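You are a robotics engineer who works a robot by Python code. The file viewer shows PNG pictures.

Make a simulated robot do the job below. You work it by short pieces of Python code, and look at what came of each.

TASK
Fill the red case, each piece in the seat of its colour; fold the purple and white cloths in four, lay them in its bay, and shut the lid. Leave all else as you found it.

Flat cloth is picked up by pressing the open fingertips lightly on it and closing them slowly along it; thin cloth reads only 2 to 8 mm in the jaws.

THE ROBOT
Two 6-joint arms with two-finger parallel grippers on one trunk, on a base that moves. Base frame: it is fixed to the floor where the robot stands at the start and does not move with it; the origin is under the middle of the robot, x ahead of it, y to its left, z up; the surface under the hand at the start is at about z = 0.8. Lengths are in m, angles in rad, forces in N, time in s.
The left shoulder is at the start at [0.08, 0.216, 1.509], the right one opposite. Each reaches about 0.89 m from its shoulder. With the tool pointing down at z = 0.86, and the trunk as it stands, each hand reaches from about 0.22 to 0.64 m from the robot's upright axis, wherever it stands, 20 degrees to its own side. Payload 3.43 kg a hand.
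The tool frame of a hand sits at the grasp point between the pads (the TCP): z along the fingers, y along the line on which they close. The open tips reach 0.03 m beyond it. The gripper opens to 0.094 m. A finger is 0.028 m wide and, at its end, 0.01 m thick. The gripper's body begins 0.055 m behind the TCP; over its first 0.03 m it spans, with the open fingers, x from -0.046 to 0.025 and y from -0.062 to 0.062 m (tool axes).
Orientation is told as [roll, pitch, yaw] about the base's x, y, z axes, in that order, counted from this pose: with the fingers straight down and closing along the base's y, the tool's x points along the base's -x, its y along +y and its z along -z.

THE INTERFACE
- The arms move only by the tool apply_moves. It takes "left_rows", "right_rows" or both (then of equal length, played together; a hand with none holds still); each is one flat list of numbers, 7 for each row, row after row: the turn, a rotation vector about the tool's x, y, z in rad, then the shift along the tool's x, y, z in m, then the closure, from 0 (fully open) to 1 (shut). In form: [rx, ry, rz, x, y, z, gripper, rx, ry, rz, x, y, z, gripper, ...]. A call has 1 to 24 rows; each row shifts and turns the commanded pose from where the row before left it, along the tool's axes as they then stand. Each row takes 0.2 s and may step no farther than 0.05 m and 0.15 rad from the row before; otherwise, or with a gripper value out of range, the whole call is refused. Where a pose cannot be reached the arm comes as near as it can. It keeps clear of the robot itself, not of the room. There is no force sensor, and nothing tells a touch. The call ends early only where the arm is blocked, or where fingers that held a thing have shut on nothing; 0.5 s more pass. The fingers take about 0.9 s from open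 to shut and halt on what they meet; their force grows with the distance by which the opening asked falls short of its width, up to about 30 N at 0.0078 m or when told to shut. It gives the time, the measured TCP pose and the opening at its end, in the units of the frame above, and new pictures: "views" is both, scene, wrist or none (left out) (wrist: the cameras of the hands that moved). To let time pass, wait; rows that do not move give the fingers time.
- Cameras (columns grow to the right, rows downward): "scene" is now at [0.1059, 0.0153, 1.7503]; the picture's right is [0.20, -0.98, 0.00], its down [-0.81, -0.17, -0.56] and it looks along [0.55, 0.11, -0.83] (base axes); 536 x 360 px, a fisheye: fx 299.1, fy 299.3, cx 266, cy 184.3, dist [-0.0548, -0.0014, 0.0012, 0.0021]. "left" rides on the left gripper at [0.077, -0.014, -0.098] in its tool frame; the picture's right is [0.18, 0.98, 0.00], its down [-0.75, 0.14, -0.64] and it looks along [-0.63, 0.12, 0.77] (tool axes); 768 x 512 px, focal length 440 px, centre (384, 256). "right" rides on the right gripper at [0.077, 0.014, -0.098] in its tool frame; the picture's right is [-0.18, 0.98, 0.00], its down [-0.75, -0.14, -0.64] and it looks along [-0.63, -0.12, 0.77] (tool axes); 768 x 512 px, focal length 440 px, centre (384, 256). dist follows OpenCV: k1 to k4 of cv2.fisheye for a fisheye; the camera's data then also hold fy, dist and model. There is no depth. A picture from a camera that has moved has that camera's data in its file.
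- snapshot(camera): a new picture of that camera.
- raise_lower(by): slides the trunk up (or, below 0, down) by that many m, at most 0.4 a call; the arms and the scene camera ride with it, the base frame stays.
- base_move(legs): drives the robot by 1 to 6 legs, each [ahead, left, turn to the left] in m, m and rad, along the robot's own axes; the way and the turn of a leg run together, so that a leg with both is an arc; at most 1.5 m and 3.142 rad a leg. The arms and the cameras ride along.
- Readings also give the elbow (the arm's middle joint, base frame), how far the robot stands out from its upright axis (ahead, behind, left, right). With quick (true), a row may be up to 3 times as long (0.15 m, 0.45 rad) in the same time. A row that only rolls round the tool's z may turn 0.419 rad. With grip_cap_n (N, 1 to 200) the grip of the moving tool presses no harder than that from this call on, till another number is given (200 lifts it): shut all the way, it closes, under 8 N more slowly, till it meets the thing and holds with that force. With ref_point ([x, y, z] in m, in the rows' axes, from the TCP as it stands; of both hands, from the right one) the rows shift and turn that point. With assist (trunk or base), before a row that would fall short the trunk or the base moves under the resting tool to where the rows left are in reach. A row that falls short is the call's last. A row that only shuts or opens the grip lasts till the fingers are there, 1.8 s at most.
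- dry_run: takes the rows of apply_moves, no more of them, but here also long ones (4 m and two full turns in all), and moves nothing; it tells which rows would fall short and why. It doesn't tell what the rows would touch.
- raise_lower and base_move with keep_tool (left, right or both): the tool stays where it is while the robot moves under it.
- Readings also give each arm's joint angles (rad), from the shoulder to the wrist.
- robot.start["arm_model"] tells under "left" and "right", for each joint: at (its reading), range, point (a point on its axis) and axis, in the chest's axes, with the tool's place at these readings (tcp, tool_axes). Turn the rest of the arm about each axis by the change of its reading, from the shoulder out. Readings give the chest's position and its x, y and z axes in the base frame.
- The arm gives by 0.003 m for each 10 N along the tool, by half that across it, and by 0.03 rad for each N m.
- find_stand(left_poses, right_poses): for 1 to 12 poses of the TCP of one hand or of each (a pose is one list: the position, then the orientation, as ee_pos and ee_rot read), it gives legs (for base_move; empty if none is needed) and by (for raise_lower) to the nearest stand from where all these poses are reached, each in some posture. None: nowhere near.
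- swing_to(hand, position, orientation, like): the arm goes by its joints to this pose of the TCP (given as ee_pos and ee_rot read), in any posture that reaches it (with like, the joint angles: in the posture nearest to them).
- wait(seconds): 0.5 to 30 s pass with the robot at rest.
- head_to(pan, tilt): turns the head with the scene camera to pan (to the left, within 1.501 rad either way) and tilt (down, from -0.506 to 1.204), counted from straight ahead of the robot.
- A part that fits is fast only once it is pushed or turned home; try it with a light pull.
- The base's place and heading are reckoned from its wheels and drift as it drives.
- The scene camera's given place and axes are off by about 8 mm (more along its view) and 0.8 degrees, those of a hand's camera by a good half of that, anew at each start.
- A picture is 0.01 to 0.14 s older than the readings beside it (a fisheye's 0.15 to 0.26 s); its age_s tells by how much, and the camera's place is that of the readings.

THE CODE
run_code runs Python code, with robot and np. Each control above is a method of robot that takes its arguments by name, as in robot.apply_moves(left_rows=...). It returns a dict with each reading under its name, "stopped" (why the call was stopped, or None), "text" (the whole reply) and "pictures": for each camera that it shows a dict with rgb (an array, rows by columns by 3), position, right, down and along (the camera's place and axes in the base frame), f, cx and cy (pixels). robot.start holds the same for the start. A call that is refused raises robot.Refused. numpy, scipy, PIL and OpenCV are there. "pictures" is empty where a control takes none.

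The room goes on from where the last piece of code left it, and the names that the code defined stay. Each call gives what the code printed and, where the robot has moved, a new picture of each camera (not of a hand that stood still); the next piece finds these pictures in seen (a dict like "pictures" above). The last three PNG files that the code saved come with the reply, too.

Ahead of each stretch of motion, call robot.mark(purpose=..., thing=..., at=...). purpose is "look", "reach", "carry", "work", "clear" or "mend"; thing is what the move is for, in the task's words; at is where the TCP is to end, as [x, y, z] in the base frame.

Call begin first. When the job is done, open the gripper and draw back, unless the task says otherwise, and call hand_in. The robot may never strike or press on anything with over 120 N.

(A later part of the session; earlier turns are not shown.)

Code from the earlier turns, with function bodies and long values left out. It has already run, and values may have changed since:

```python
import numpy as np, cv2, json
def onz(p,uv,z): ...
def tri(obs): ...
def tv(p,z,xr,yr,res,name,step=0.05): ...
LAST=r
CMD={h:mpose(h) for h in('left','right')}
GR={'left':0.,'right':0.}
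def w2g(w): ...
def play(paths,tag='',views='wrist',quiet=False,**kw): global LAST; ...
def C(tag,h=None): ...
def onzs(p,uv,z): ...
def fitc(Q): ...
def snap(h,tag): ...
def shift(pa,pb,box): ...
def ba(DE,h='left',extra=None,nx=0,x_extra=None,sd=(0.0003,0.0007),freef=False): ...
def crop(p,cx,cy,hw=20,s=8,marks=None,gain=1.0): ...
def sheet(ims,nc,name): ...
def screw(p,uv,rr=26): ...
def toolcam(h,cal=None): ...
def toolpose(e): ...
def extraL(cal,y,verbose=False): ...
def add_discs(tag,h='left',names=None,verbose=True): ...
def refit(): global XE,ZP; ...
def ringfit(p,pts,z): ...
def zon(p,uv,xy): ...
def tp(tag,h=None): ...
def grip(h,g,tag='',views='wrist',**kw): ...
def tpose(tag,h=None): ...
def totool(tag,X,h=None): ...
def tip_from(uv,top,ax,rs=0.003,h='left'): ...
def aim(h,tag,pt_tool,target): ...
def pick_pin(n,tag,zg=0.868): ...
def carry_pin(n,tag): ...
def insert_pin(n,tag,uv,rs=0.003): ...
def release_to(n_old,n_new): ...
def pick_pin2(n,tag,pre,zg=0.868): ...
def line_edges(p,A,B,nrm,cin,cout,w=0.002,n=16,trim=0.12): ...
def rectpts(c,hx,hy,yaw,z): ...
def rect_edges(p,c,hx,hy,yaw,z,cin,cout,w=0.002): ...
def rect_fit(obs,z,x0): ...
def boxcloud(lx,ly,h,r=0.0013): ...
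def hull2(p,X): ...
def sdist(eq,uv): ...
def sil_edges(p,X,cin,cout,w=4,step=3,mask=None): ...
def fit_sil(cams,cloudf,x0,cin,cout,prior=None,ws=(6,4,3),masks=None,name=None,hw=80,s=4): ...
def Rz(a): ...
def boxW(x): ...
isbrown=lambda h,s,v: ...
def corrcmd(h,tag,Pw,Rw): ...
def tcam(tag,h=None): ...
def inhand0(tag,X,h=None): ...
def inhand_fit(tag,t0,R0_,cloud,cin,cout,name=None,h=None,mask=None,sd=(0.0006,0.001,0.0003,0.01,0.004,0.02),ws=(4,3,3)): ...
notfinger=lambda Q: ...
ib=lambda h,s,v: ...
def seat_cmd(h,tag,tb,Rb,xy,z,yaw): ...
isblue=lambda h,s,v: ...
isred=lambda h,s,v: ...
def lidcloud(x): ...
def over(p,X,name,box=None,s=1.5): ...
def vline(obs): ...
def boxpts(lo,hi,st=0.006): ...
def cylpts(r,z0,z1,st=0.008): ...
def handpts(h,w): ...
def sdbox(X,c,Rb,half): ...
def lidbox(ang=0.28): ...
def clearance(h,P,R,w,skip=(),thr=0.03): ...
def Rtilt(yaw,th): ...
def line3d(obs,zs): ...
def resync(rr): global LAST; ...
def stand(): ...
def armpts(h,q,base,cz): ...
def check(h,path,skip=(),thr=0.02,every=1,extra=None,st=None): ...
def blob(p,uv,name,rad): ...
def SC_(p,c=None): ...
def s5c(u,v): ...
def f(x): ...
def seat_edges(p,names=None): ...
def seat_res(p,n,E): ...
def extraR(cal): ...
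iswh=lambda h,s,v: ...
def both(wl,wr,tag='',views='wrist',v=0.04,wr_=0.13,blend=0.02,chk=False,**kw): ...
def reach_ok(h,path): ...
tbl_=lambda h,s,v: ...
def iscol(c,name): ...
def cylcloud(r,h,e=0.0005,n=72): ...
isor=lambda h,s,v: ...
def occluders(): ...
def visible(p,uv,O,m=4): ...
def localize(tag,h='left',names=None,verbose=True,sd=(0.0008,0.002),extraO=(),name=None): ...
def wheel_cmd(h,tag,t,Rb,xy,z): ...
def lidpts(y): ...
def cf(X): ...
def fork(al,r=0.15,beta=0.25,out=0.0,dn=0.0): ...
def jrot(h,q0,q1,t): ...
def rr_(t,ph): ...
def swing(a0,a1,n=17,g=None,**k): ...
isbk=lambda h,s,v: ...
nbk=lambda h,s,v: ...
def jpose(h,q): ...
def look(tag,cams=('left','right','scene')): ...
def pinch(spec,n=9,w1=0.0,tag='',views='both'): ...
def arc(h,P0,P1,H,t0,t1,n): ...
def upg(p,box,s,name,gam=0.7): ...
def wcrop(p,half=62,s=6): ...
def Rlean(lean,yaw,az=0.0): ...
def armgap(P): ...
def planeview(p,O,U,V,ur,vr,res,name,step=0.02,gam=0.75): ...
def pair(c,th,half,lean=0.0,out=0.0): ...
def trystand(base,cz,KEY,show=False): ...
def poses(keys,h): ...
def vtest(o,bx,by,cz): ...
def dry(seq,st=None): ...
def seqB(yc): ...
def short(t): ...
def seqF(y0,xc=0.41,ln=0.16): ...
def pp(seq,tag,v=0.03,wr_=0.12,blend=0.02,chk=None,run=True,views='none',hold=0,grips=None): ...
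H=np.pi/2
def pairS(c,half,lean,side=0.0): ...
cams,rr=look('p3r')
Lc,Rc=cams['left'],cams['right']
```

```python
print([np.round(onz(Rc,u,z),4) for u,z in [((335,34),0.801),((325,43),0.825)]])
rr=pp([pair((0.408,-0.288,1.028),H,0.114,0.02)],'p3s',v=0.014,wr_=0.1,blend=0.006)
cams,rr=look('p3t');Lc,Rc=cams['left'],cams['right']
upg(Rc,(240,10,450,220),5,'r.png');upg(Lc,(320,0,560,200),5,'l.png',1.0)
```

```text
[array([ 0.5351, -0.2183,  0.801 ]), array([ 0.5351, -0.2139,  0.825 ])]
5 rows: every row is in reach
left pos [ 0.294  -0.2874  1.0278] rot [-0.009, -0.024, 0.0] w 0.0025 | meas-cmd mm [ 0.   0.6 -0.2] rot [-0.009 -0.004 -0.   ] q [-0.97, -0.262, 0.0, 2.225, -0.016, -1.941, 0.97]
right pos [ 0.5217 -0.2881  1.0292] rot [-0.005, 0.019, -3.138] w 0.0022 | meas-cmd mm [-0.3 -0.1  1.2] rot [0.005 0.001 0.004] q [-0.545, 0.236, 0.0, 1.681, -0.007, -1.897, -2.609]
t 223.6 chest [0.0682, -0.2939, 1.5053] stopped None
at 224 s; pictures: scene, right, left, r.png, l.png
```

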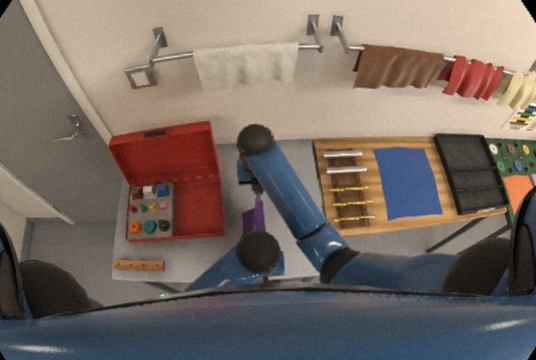

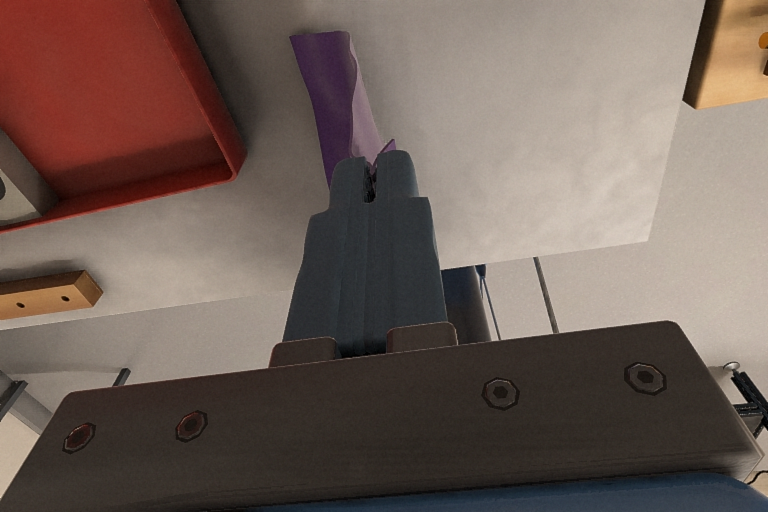

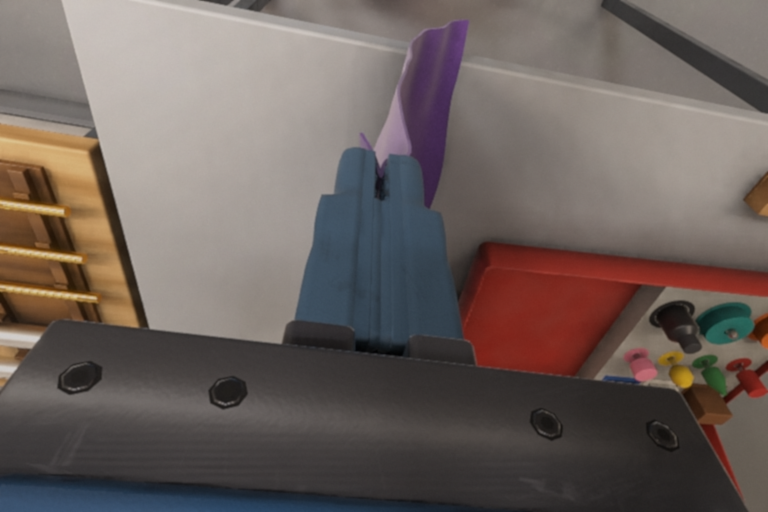

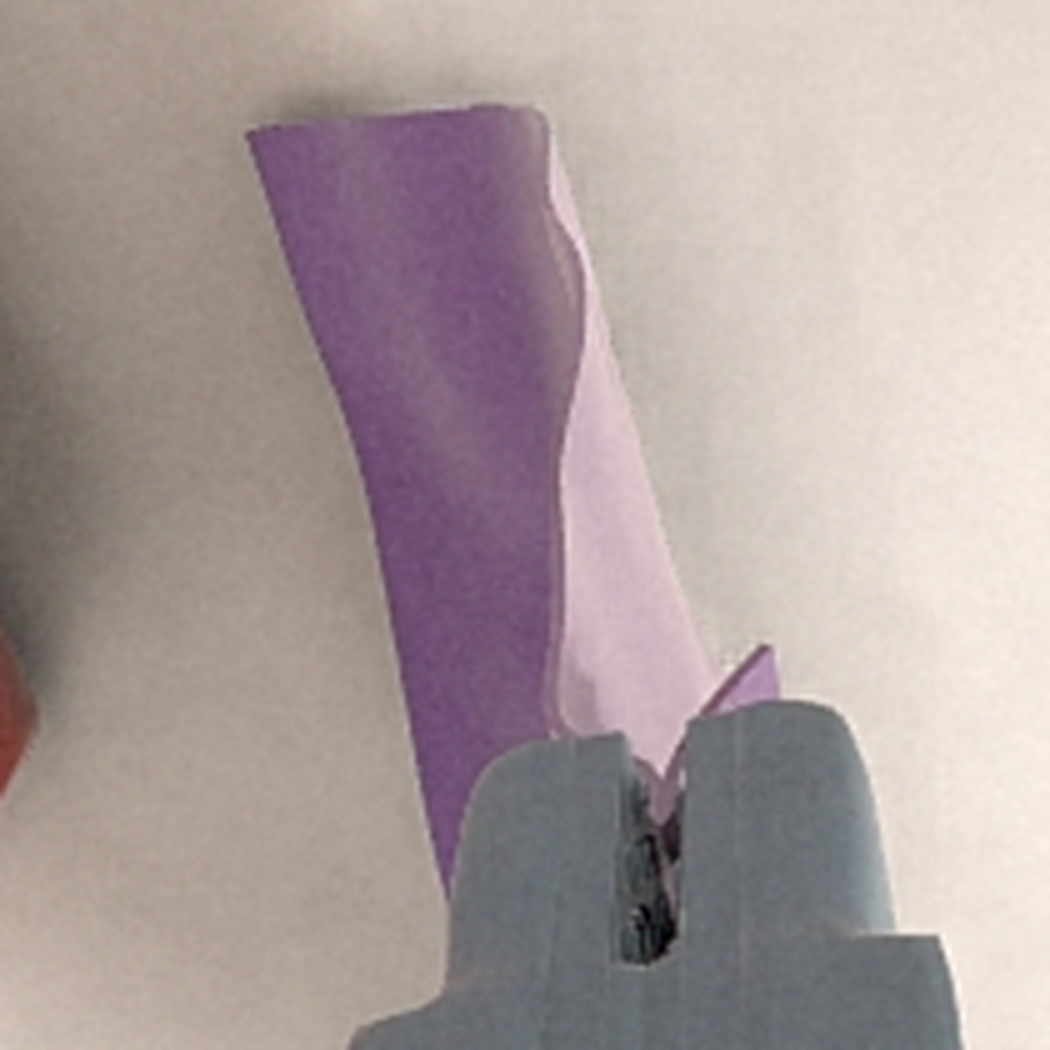

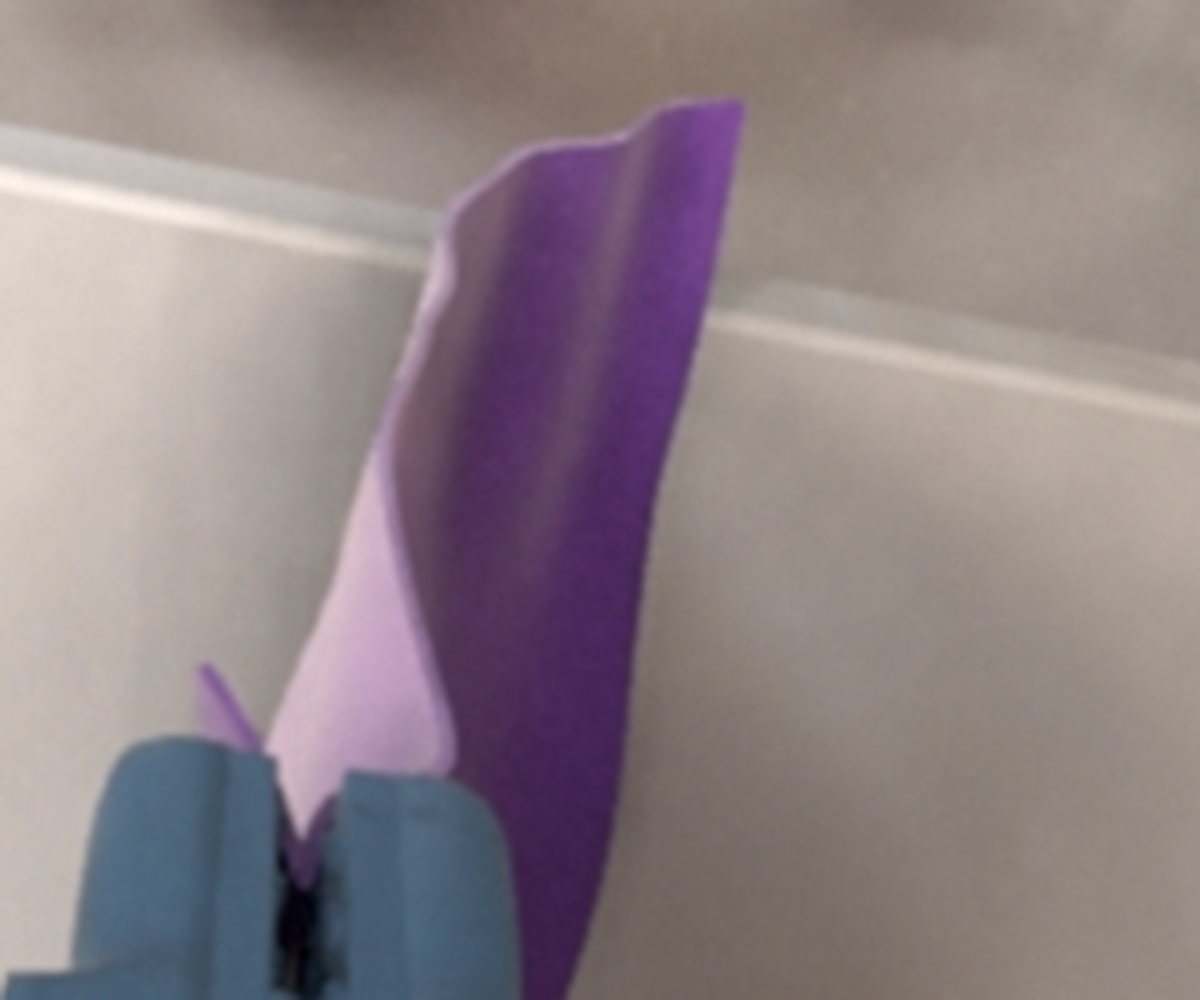

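```python
print('far',[np.round(onz(Rc,u,0.802),4) for u in [(289.5,36.5),(312,100),(330,188)]],'near',[np.round(onz(Lc,u,0.802),4) for u in [(468.5,20),(461,63),(452,97),(440,175)]])
rr=pp([pair((0.407,-0.315,0.995),H,0.114,0.0),pair((0.407,-0.333,0.96),H,0.114,0.0),pair((0.407,-0.339,0.915),H,0.114,0.0)],'p3u',v=0.014,wr_=0.1,blend=0.01)
cams,rr=look('p3v');Lc,Rc=cams['left'],cams['right']
```

```text
far [array([ 0.5364, -0.2262,  0.802 ]), array([ 0.492 , -0.2288,  0.802 ]), array([ 0.4172, -0.2224,  0.802 ])] near [array([ 0.2794, -0.2325,  0.802 ]), array([ 0.3065, -0.2294,  0.802 ]), array([ 0.3308, -0.2288,  0.802 ]), array([ 0.3962, -0.2201,  0.802 ])]
11 rows: every row is in reach
left pos [ 0.294  -0.3395  0.915 ] rot [-0.005, 0.004, 0.0] w 0.0025 | meas-cmd mm [ 1.  -0.5  0. ] rot [-0.005  0.004  0.   ] q [-1.056, -0.161, 0.0, 1.78, 0.005, -1.616, 1.063]
right pos [ 0.5211 -0.3383  0.9158] rot [-0.007, 0.0, -3.142] w 0.0022 | meas-cmd mm [0.1 0.7 0.8] rot [ 0.007 -0.    -0.   ] q [-0.435, 0.157, 0.0, 1.428, 0.005, -1.583, -2.716]
t 226.4 chest [0.0682, -0.2937, 1.5053] stopped None
at 226 s; pictures: scene, right, left
```

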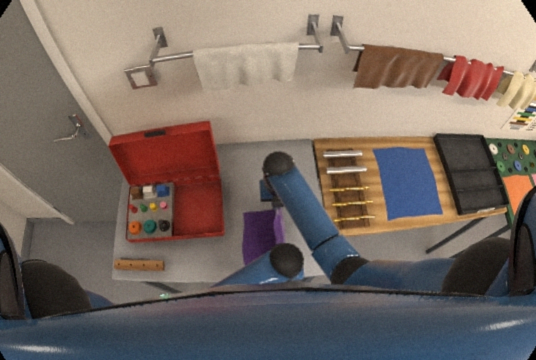

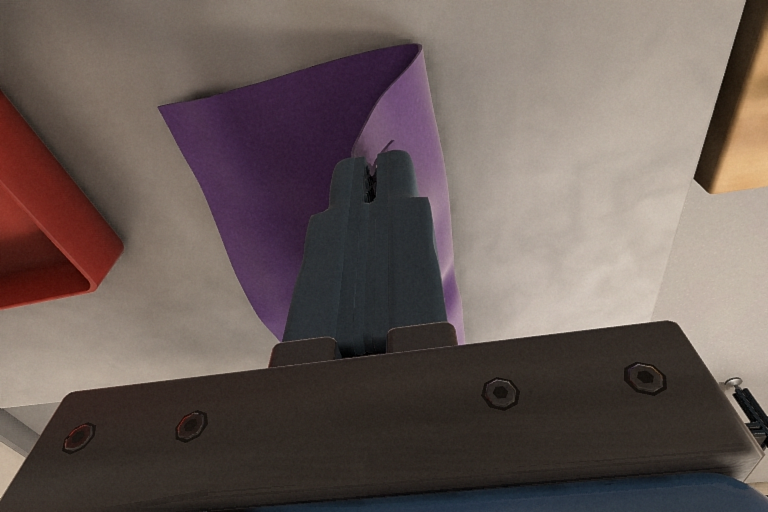

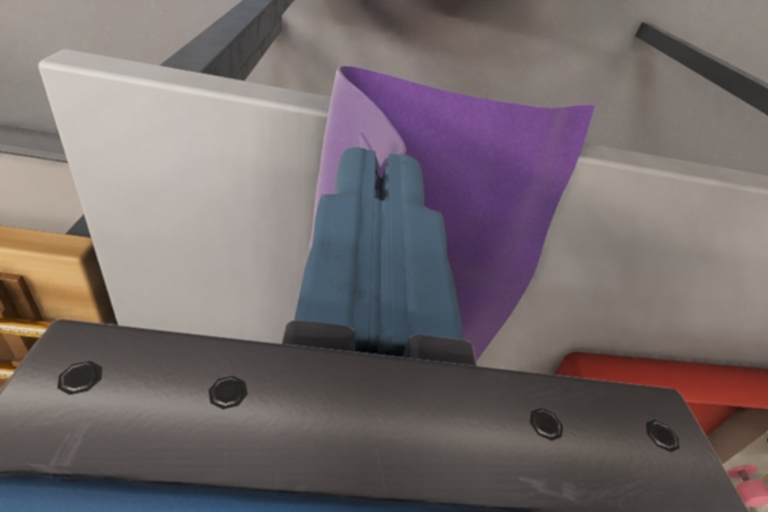

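```python
print('far',[np.round(onz(Rc,u,0.802),4) for u in [(158.5,107),(419,43)]],'near',[np.round(onz(Lc,u,0.802),4) for u in [(594,105.5),(341,67)]])
seq=[]
yc=-0.357
for a in np.radians([62,48,34,20]):
    seq.append(pair((0.407,yc+0.092*np.cos(a),0.834+0.088*np.sin(a)),H,0.114,0.0))
seq.append(pair((0.407,yc+0.095,0.841),H,0.114,0.0))
rr=pp(seq,'p3w',v=0.014,wr_=0.1,blend=0.008)
cams,rr=look('p3x');Lc,Rc=cams['left'],cams['right']
```

```text
far [array([ 0.5363, -0.2305,  0.802 ]), array([ 0.5415, -0.3596,  0.802 ])] near [array([ 0.2784, -0.2358,  0.802 ]), array([ 0.2828, -0.3579,  0.802 ])]
10 rows: every row is in reach
left pos [ 0.2938 -0.2629  0.8413] rot [-0.005, 0.004, 0.0] w 0.0025 | meas-cmd mm [ 0.8 -0.9  0.3] rot [-0.005  0.004  0.   ] q [-0.895, -0.295, 0.0, 1.658, 0.005, -1.361, 0.901]
right pos [ 0.5209 -0.2613  0.8424] rot [-0.007, 0.002, -3.14] w 0.0022 | meas-cmd mm [-0.1  0.7  1.4] rot [ 0.007 -0.002  0.002] q [-0.592, 0.34, 0.0, 0.932, 0.005, -1.269, -2.56]
t 228.8 chest [0.068, -0.2937, 1.5053] stopped None
at 229 s; pictures: scene, right, left
```

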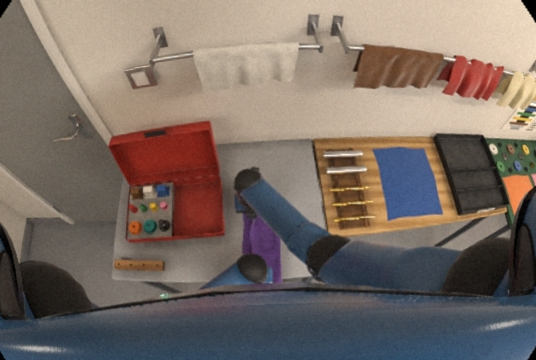

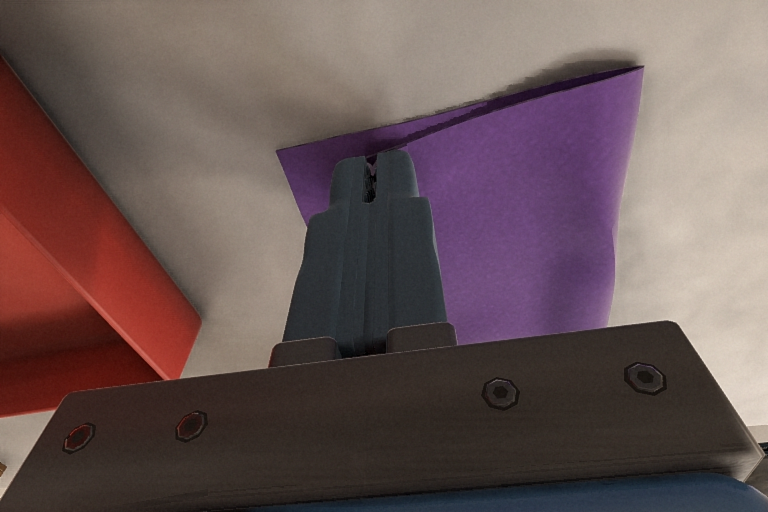

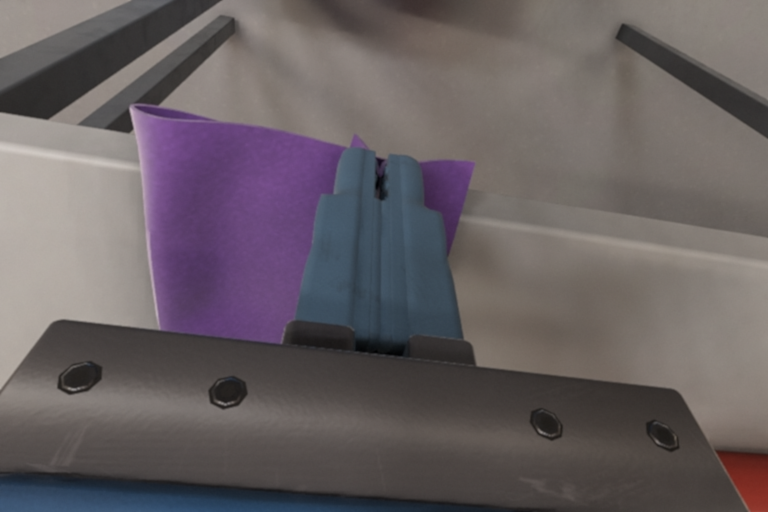

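```python
robot.mark(purpose='clear',thing='purple cloth',at=[0.32,-0.262,0.856])
P={h:[(CMD[h][0]+[0,0,0.001*i],CMD[h][1],w2g(w)) for i,w in enumerate([0.012,0.025,0.04,0.055,0.066])] for h in ['left','right']}
rr=play(P,'p3y','none')
rr=pp([pair((0.409,-0.258,0.858),H,0.098,0.0)],'p3z',v=0.014)
cams,rr=look('p4a');Lc,Rc=cams['left'],cams['right']
tv(Lc,0.805,(0.26,0.43),(-0.38,-0.20),0.0002,'l.png',0.01);tv(Rc,0.805,(0.39,0.56),(-0.38,-0.20),0.0002,'r.png',0.01)
```

```text
left pos [ 0.2935 -0.2627  0.8448] rot [-0.005, 0.004, 0.0] w 0.0662 | meas-cmd mm [ 0.5 -0.7 -0.2] rot [-0.005  0.004  0.   ] q [-0.895, -0.298, 0.0, 1.672, 0.005, -1.372, 0.901]
right pos [ 0.5207 -0.2614  0.8457] rot [-0.007, 0.0, -3.14] w 0.0662 | meas-cmd mm [-0.3  0.6  0.7] rot [0.007 0.    0.002] q [-0.592, 0.333, 0.0, 0.955, 0.005, -1.283, -2.56]
t 235.0 chest [0.0681, -0.2937, 1.5053] stopped None
4 rows: every row is in reach
left pos [ 0.3113 -0.2587  0.8582] rot [-0.005, 0.004, 0.0] w 0.0662 | meas-cmd mm [ 0.3 -0.7  0.2] rot [-0.005  0.004  0.   ] q [-0.827, -0.286, 0.0, 1.707, 0.005, -1.419, 0.833]
right pos [ 0.5072 -0.2574  0.8587] rot [-0.007, 0.002, -3.142] w 0.0662 | meas-cmd mm [0.2 0.6 0.7] rot [ 0.007 -0.002 -0.   ] q [-0.616, 0.284, 0.0, 1.072, 0.005, -1.351, -2.534]
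t 236.2 chest [0.0682, -0.2937, 1.5053] stopped None
at 236 s; pictures: scene, right, left, l.png, r.png
```

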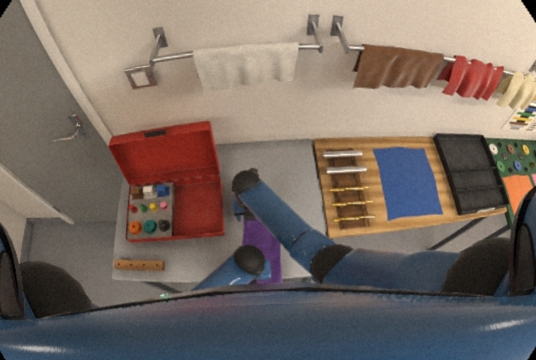

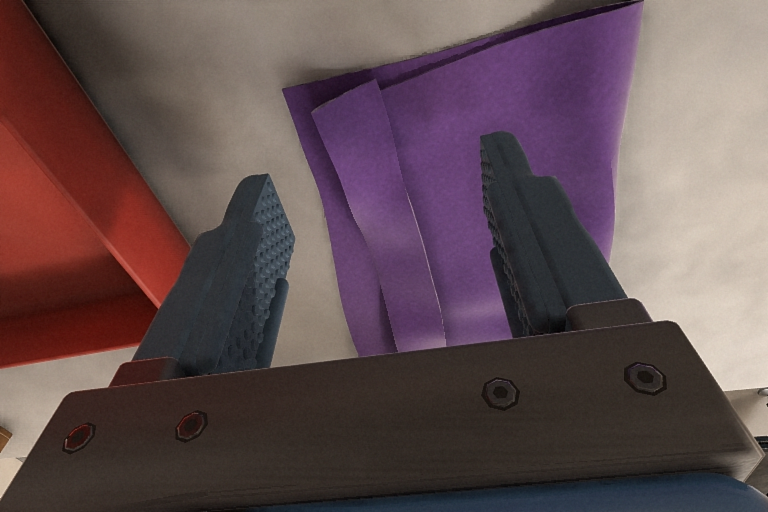

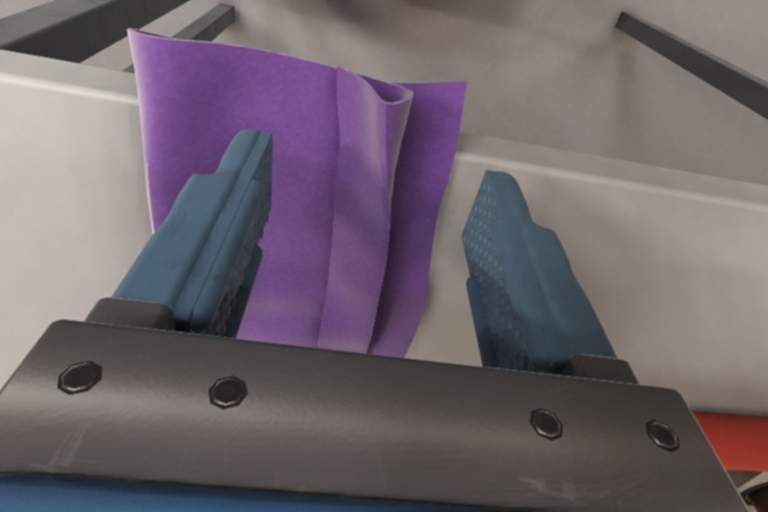

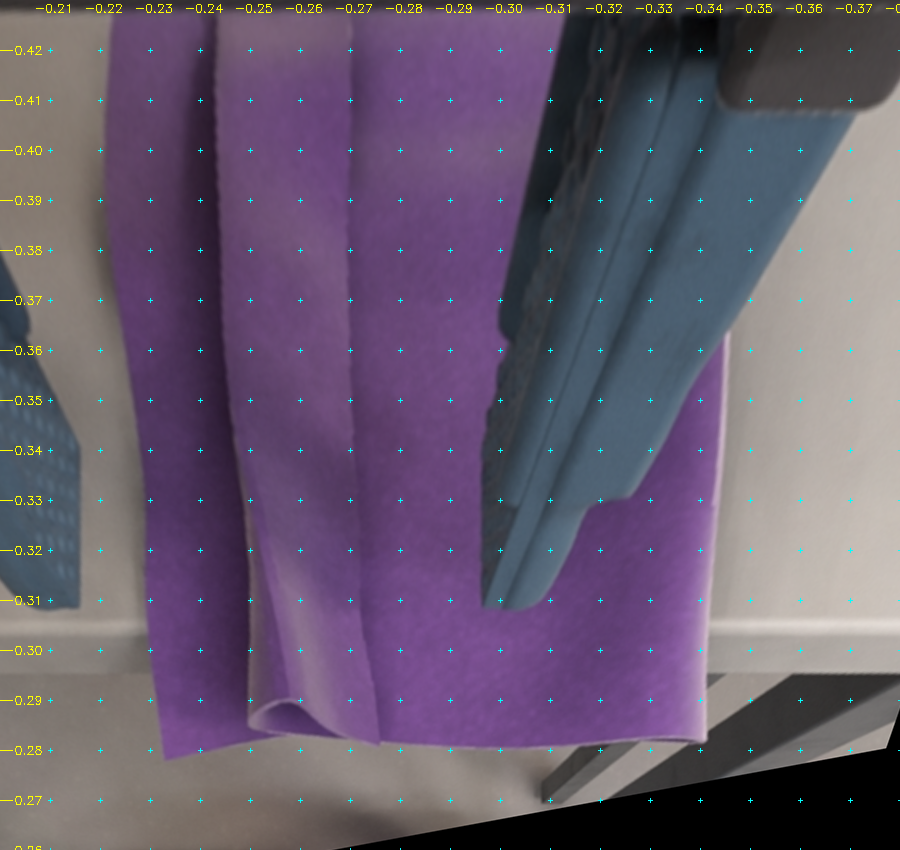

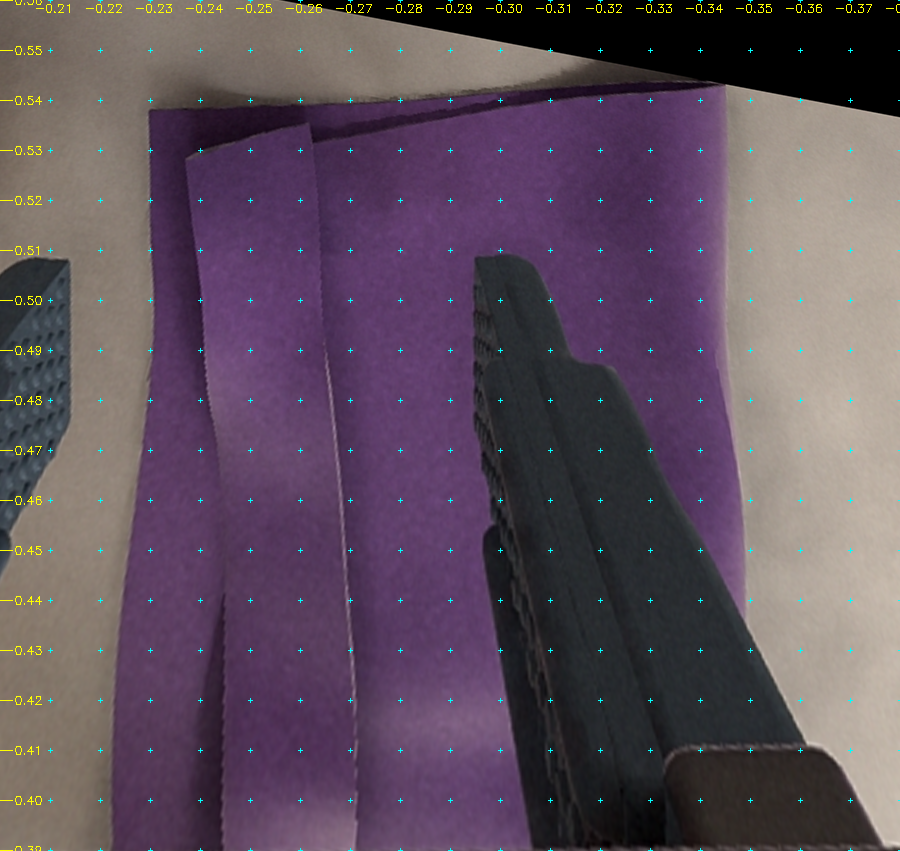

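```python
La,Ra=C('p3x','left'),C('p3x','right')
print(tri([(Ra,(644,66)),(Rc,(644,0.5))]),tri([(Ra,(275.5,150.5)),(Rc,(282,88.5))]))
print(tri([(La,(131,104)),(Lc,(128,29))]),tri([(La,(475,162)),(Lc,(466.5,81))]))
upg(Lc,(110,10,490,200),4,'l.png',0.8);upg(Ra,(260,40,660,200),4,'r.png',0.6)
```

```text
(array([ 0.5421, -0.3465,  0.8019]), array([0.0001, 0.0001])) (array([ 0.5389, -0.2309,  0.8078]), array([0.0002, 0.0002]))
(array([ 0.2842, -0.3439,  0.7979]), array([0.0004, 0.0004])) (array([ 0.2734, -0.2358,  0.8199]), array([0.0006, 0.0006]))
at 236 s; pictures: l.png, r.png
```

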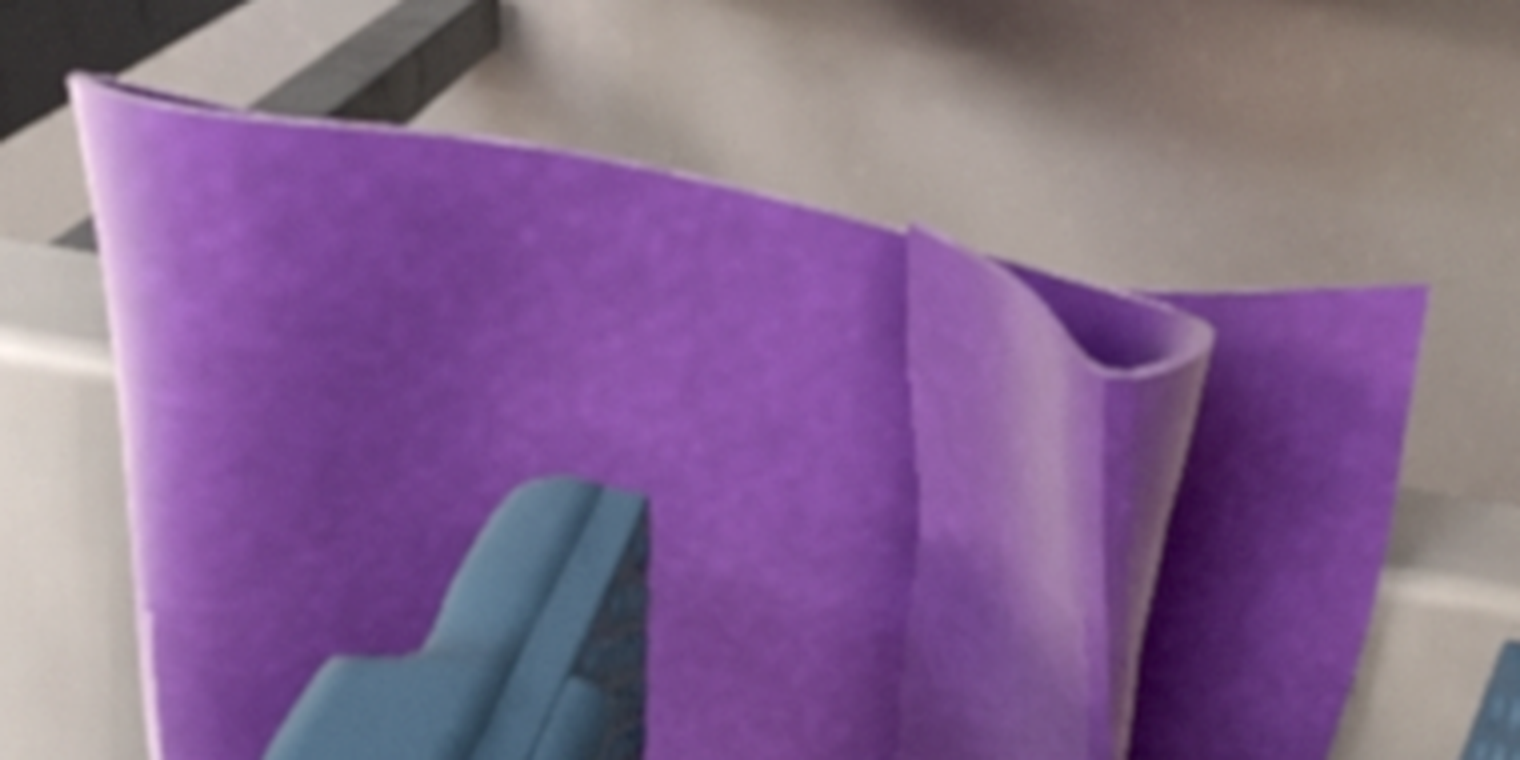

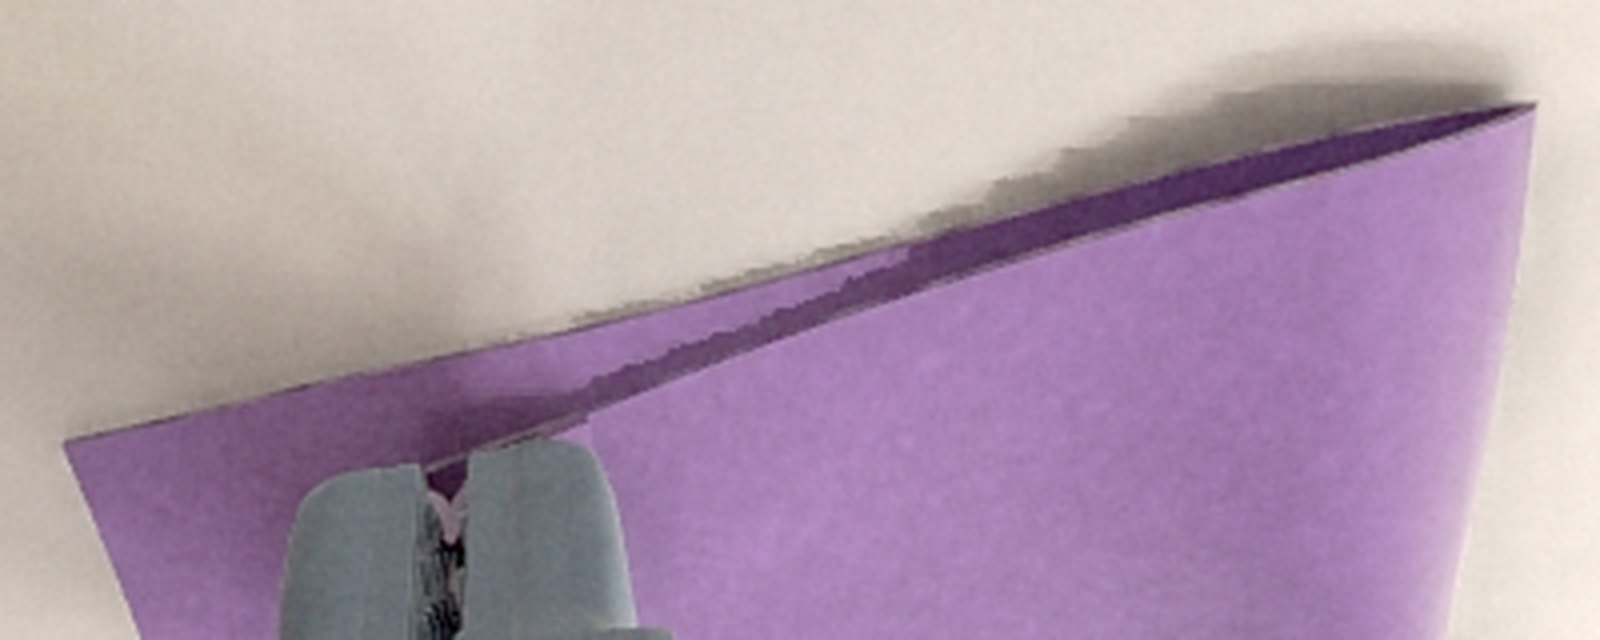

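```python
W=0.045
yeL,yeR=-0.2708,-0.2675
pl=np.array([0.338,yeL-0.004+W/2,0.834]);pr=np.array([0.482,yeR-0.004+W/2,0.834])
RL,RR=CMD['left'][1],CMD['right'][1]
robot.mark(purpose='work',thing='hem of the purple cloth',at=list(pl))
mk=lambda d:{'left':(pl+d,RL),'right':(pr+d,RR)}
st=[(0.003,0),(0.0065,0),(0.0085,0.002),(0.011,0.0055),(0.014,0.0095),(0.017,0.013),(0.021,0.0145),(0.026,0.0155),(0.032,0.015),(0.038,0.013),(0.042,0.011)]
print(armgap({h:[(mk(np.array([0,a,b]))[h][0],mk(0)[h][1],w2g(W)) for a,b in st[::3]] for h in ['left','right']}),short(dry([mk(np.array([0,a,b])) for a,b in st])))
rr=pp([mk(np.array([0,-0.001,0.018])),mk(np.zeros(3))],'p4b',v=0.012,blend=0.006,grips=[w2g(W),None],chk=9)
cams,rr=look('p4c');Lc,Rc=cams['left'],cams['right']
upg(Lc,(200,10,520,380),2.8,'l.png');upg(Rc,(250,10,570,380),2.8,'r.png')
```

```text
[0, 1, 2, 6] every row is in reach
left
0 [ 0.316 -0.257  0.857]  [-0.82 -0.27  1.69  0.   -1.42  0.81] {}
5 [ 0.338 -0.252  0.834]  [-0.75 -0.22  1.57  0.   -1.35  0.74] {'finger/table': 4}
right
0 [ 0.502 -0.256  0.857]  [-0.61  0.27  1.09  0.   -1.36 -2.52] {}
5 [ 0.482 -0.249  0.834]  [-0.66  0.26  1.03  0.   -1.28 -2.48] {'finger/table': 4}
[19, 10, 0, -2, -1, 0]
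6 rows: every row is in reach
left pos [ 0.3382 -0.2524  0.8336] rot [-0.005, -0.004, -0.002] w 0.0439 | meas-cmd mm [ 0.2 -0.1 -0.4] rot [-0.005 -0.004 -0.002] q [-0.735, -0.23, 0.0, 1.581, 0.002, -1.346, 0.74]
right pos [ 0.4816 -0.2482  0.8351] rot [-0.007, 0.0, -3.14] w 0.045 | meas-cmd mm [-0.4  0.8  1.1] rot [0.007 0.    0.002] q [-0.668, 0.264, 0.0, 1.023, 0.005, -1.281, -2.484]
t 237.9 chest [0.0682, -0.2938, 1.5053] stopped None
at 238 s; pictures: scene, right, left, l.png, r.png
```

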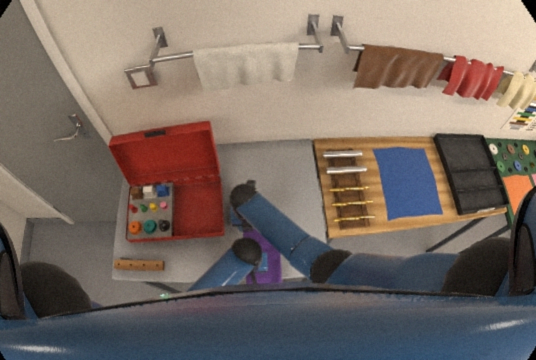

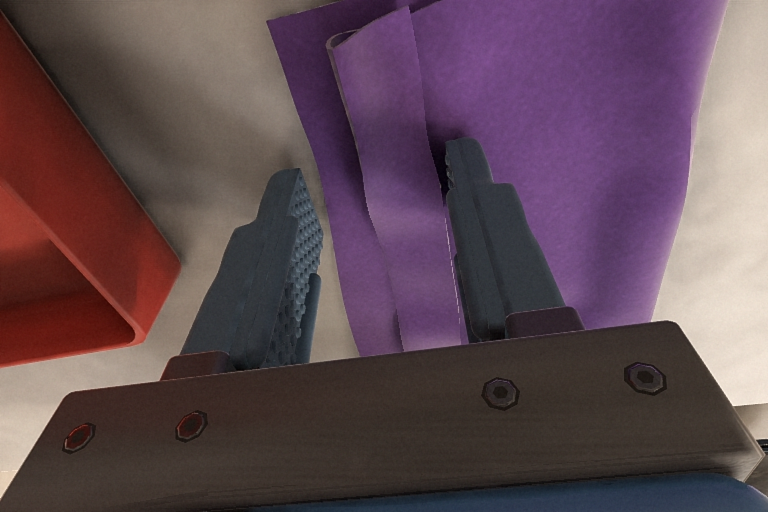

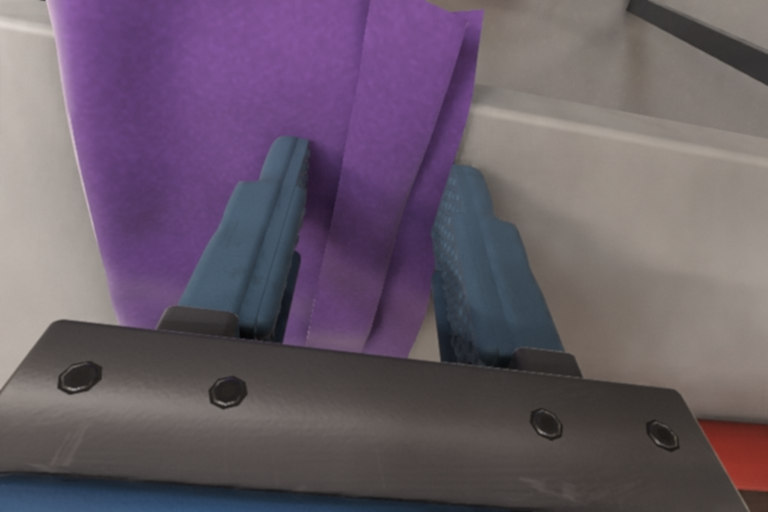

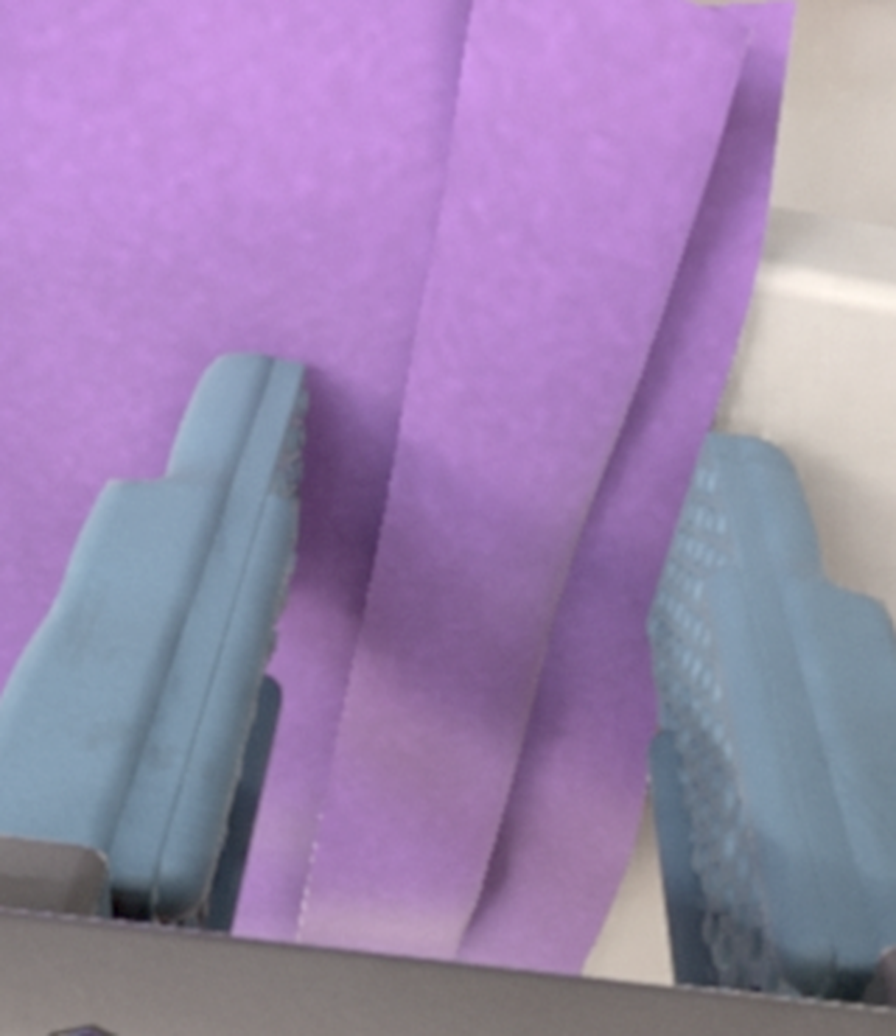

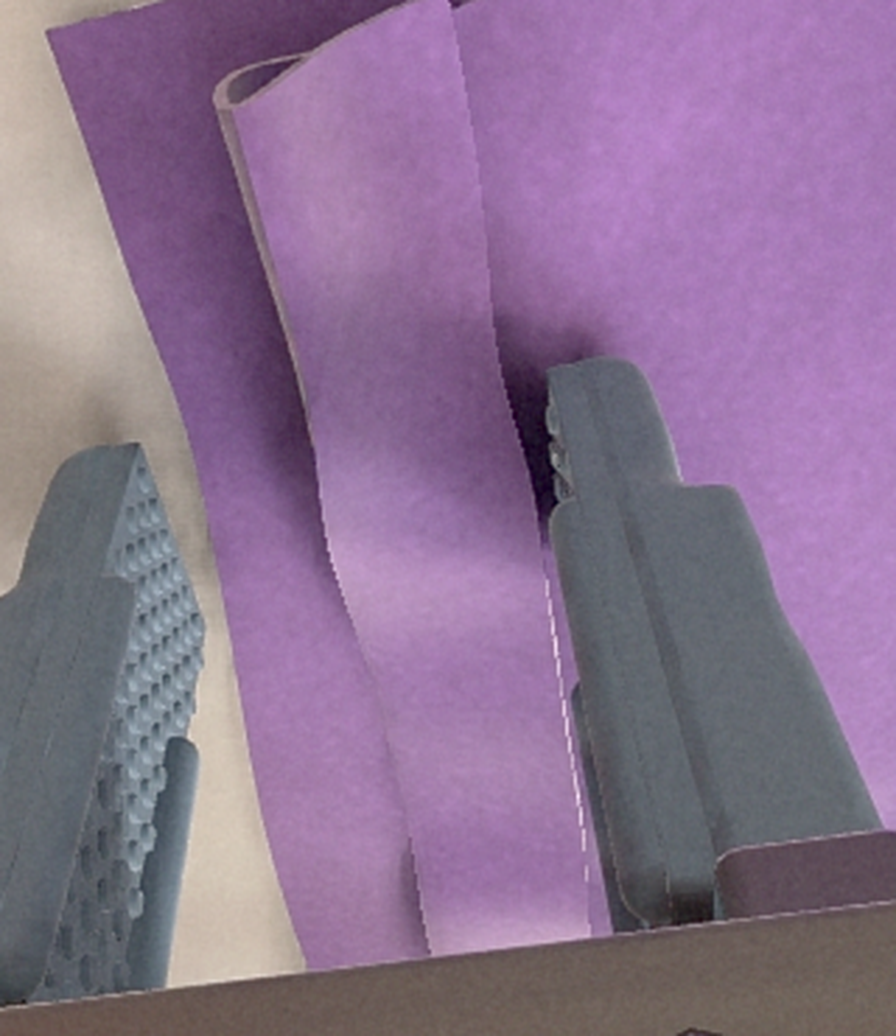

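```python
eL=[onz(Lc,(200+u/2.8,10+v/2.8),0.807) for u,v in [(408,370),(368,600)]];eR=[onz(Rc,(250+u/2.8,10+v/2.8),0.807) for u,v in [(500,370),(545,570)]]
print(np.round(eL,4),np.round(eR,4))
fL=LAST['left_ee_pos'][1]-LAST['left_width']/2;fR=LAST['right_ee_pos'][1]-LAST['right_width']/2
gL=min(e[1] for e in eL)-fL;gR=min(e[1] for e in eR)-fR;print(gL,gR)
arcs=[(0.0005,0),(0.0025,0.002),(0.005,0.0055),(0.008,0.0095),(0.011,0.013)]
PP={h:[(p+[0,g/2,z0],CMD[h][1],GR[h])]+[(p+[0,g+dy,dz+z0],CMD[h][1],GR[h]) for dy,dz in arcs] for h,p,g,z0 in [('left',pl,gL,0.0005),('right',pr,gR,-0.0005)]}
rr=play(PP,'p4d','none')
cams,rr=look('p4e');Lc,Rc=cams['left'],cams['right']
```

```text
[[ 0.3211 -0.2631  0.807 ]
 [ 0.3523 -0.2642  0.807 ]] [[ 0.4968 -0.2669  0.807 ]
 [ 0.4696 -0.2691  0.807 ]]
0.010157567562652292 0.0016423874730456256
left pos [ 0.3387 -0.2314  0.8472] rot [-0.007, -0.002, -0.002] w 0.0439 | meas-cmd mm [ 0.7 -0.3 -0.3] rot [-0.007 -0.002 -0.002] q [-0.67, -0.278, 0.0, 1.665, 0.003, -1.381, 0.675]
right pos [ 0.4818 -0.2355  0.8474] rot [-0.005, 0.002, -3.14] w 0.045 | meas-cmd mm [-0.2  0.9  0.9] rot [ 0.005 -0.002  0.002] q [-0.691, 0.274, 0.0, 1.049, 0.003, -1.318, -2.459]
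t 239.8 chest [0.0682, -0.2936, 1.5053] stopped None
at 240 s; pictures: scene, right, left
```

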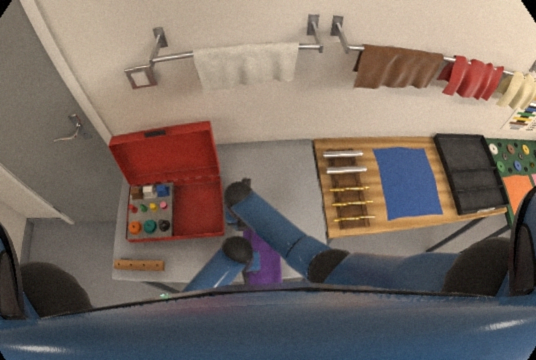

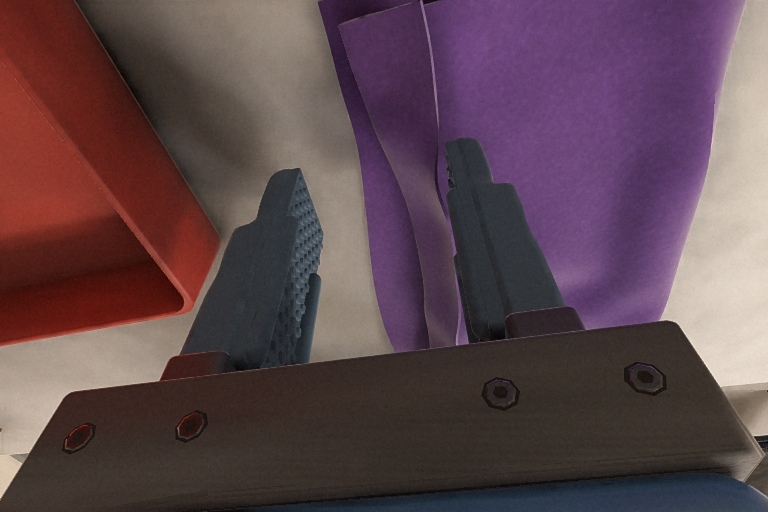

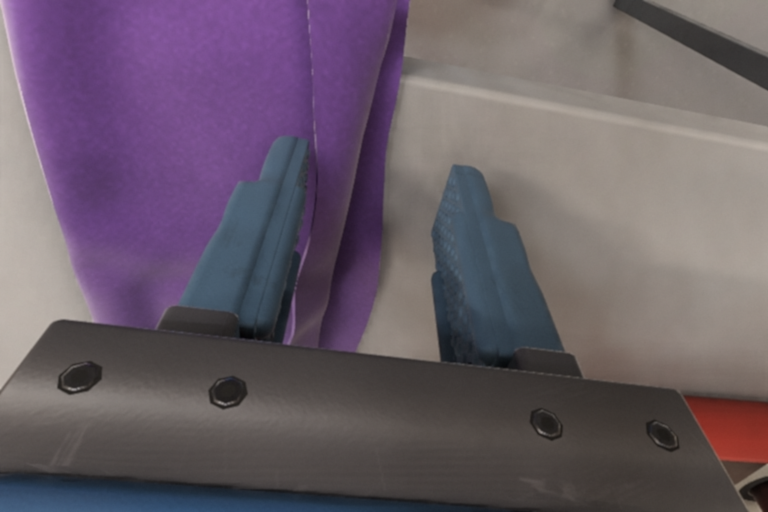

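```python
st=[(0.004,0.0015),(0.009,0.0025),(0.015,0.002),(0.022,0.0),(0.029,-0.002),(0.034,-0.003),(0.037,-0.003)]
PP={}
for h in ['left','right']:
    P0,R=CMD[h];PP[h]=[]
    for i,(dy,dz) in enumerate(st):
        w=0.045-0.008*min(1,(i+1)/5);PP[h].append((P0+[0,dy-(0.045-w)/2,dz],R,w2g(w)))
check('right',PP['right'],every=3,skip=('table',))
rr=play(PP,'p4f','none')
cams,rr=look('p4g');Lc,Rc=cams['left'],cams['right']
tv(Lc,0.805,(0.26,0.43),(-0.37,-0.19),0.0002,'l.png',0.01);tv(Rc,0.805,(0.39,0.56),(-0.37,-0.19),0.0002,'r.png',0.01)
```

```text
0 [ 0.482 -0.233  0.848]  [-0.68  0.27  1.05  0.   -1.32 -2.45] {}
3 [ 0.482 -0.218  0.846]  [-0.71  0.31  0.99  0.   -1.3  -2.42] {}
6 [ 0.482 -0.203  0.843]  [-0.74  0.35  0.92  0.   -1.27 -2.4 ] {'finger/case': 8}
left pos [ 0.3378 -0.1983  0.8436] rot [-0.007, -0.002, -0.002] w 0.0367 | meas-cmd mm [-0.2 -0.2 -0.9] rot [-0.007 -0.002 -0.002] q [-0.555, -0.326, 0.0, 1.691, 0.005, -1.36, 0.559]
right pos [ 0.4818 -0.2033  0.8444] rot [-0.005, 0.0, -3.142] w 0.0371 | meas-cmd mm [-0.2  0.1  0.9] rot [ 0.005 -0.    -0.   ] q [-0.747, 0.356, 0.0, 0.915, 0.003, -1.267, -2.403]
t 241.6 chest [0.0681, -0.2936, 1.5053] stopped None
at 242 s; pictures: scene, right, left, l.png, r.png
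```

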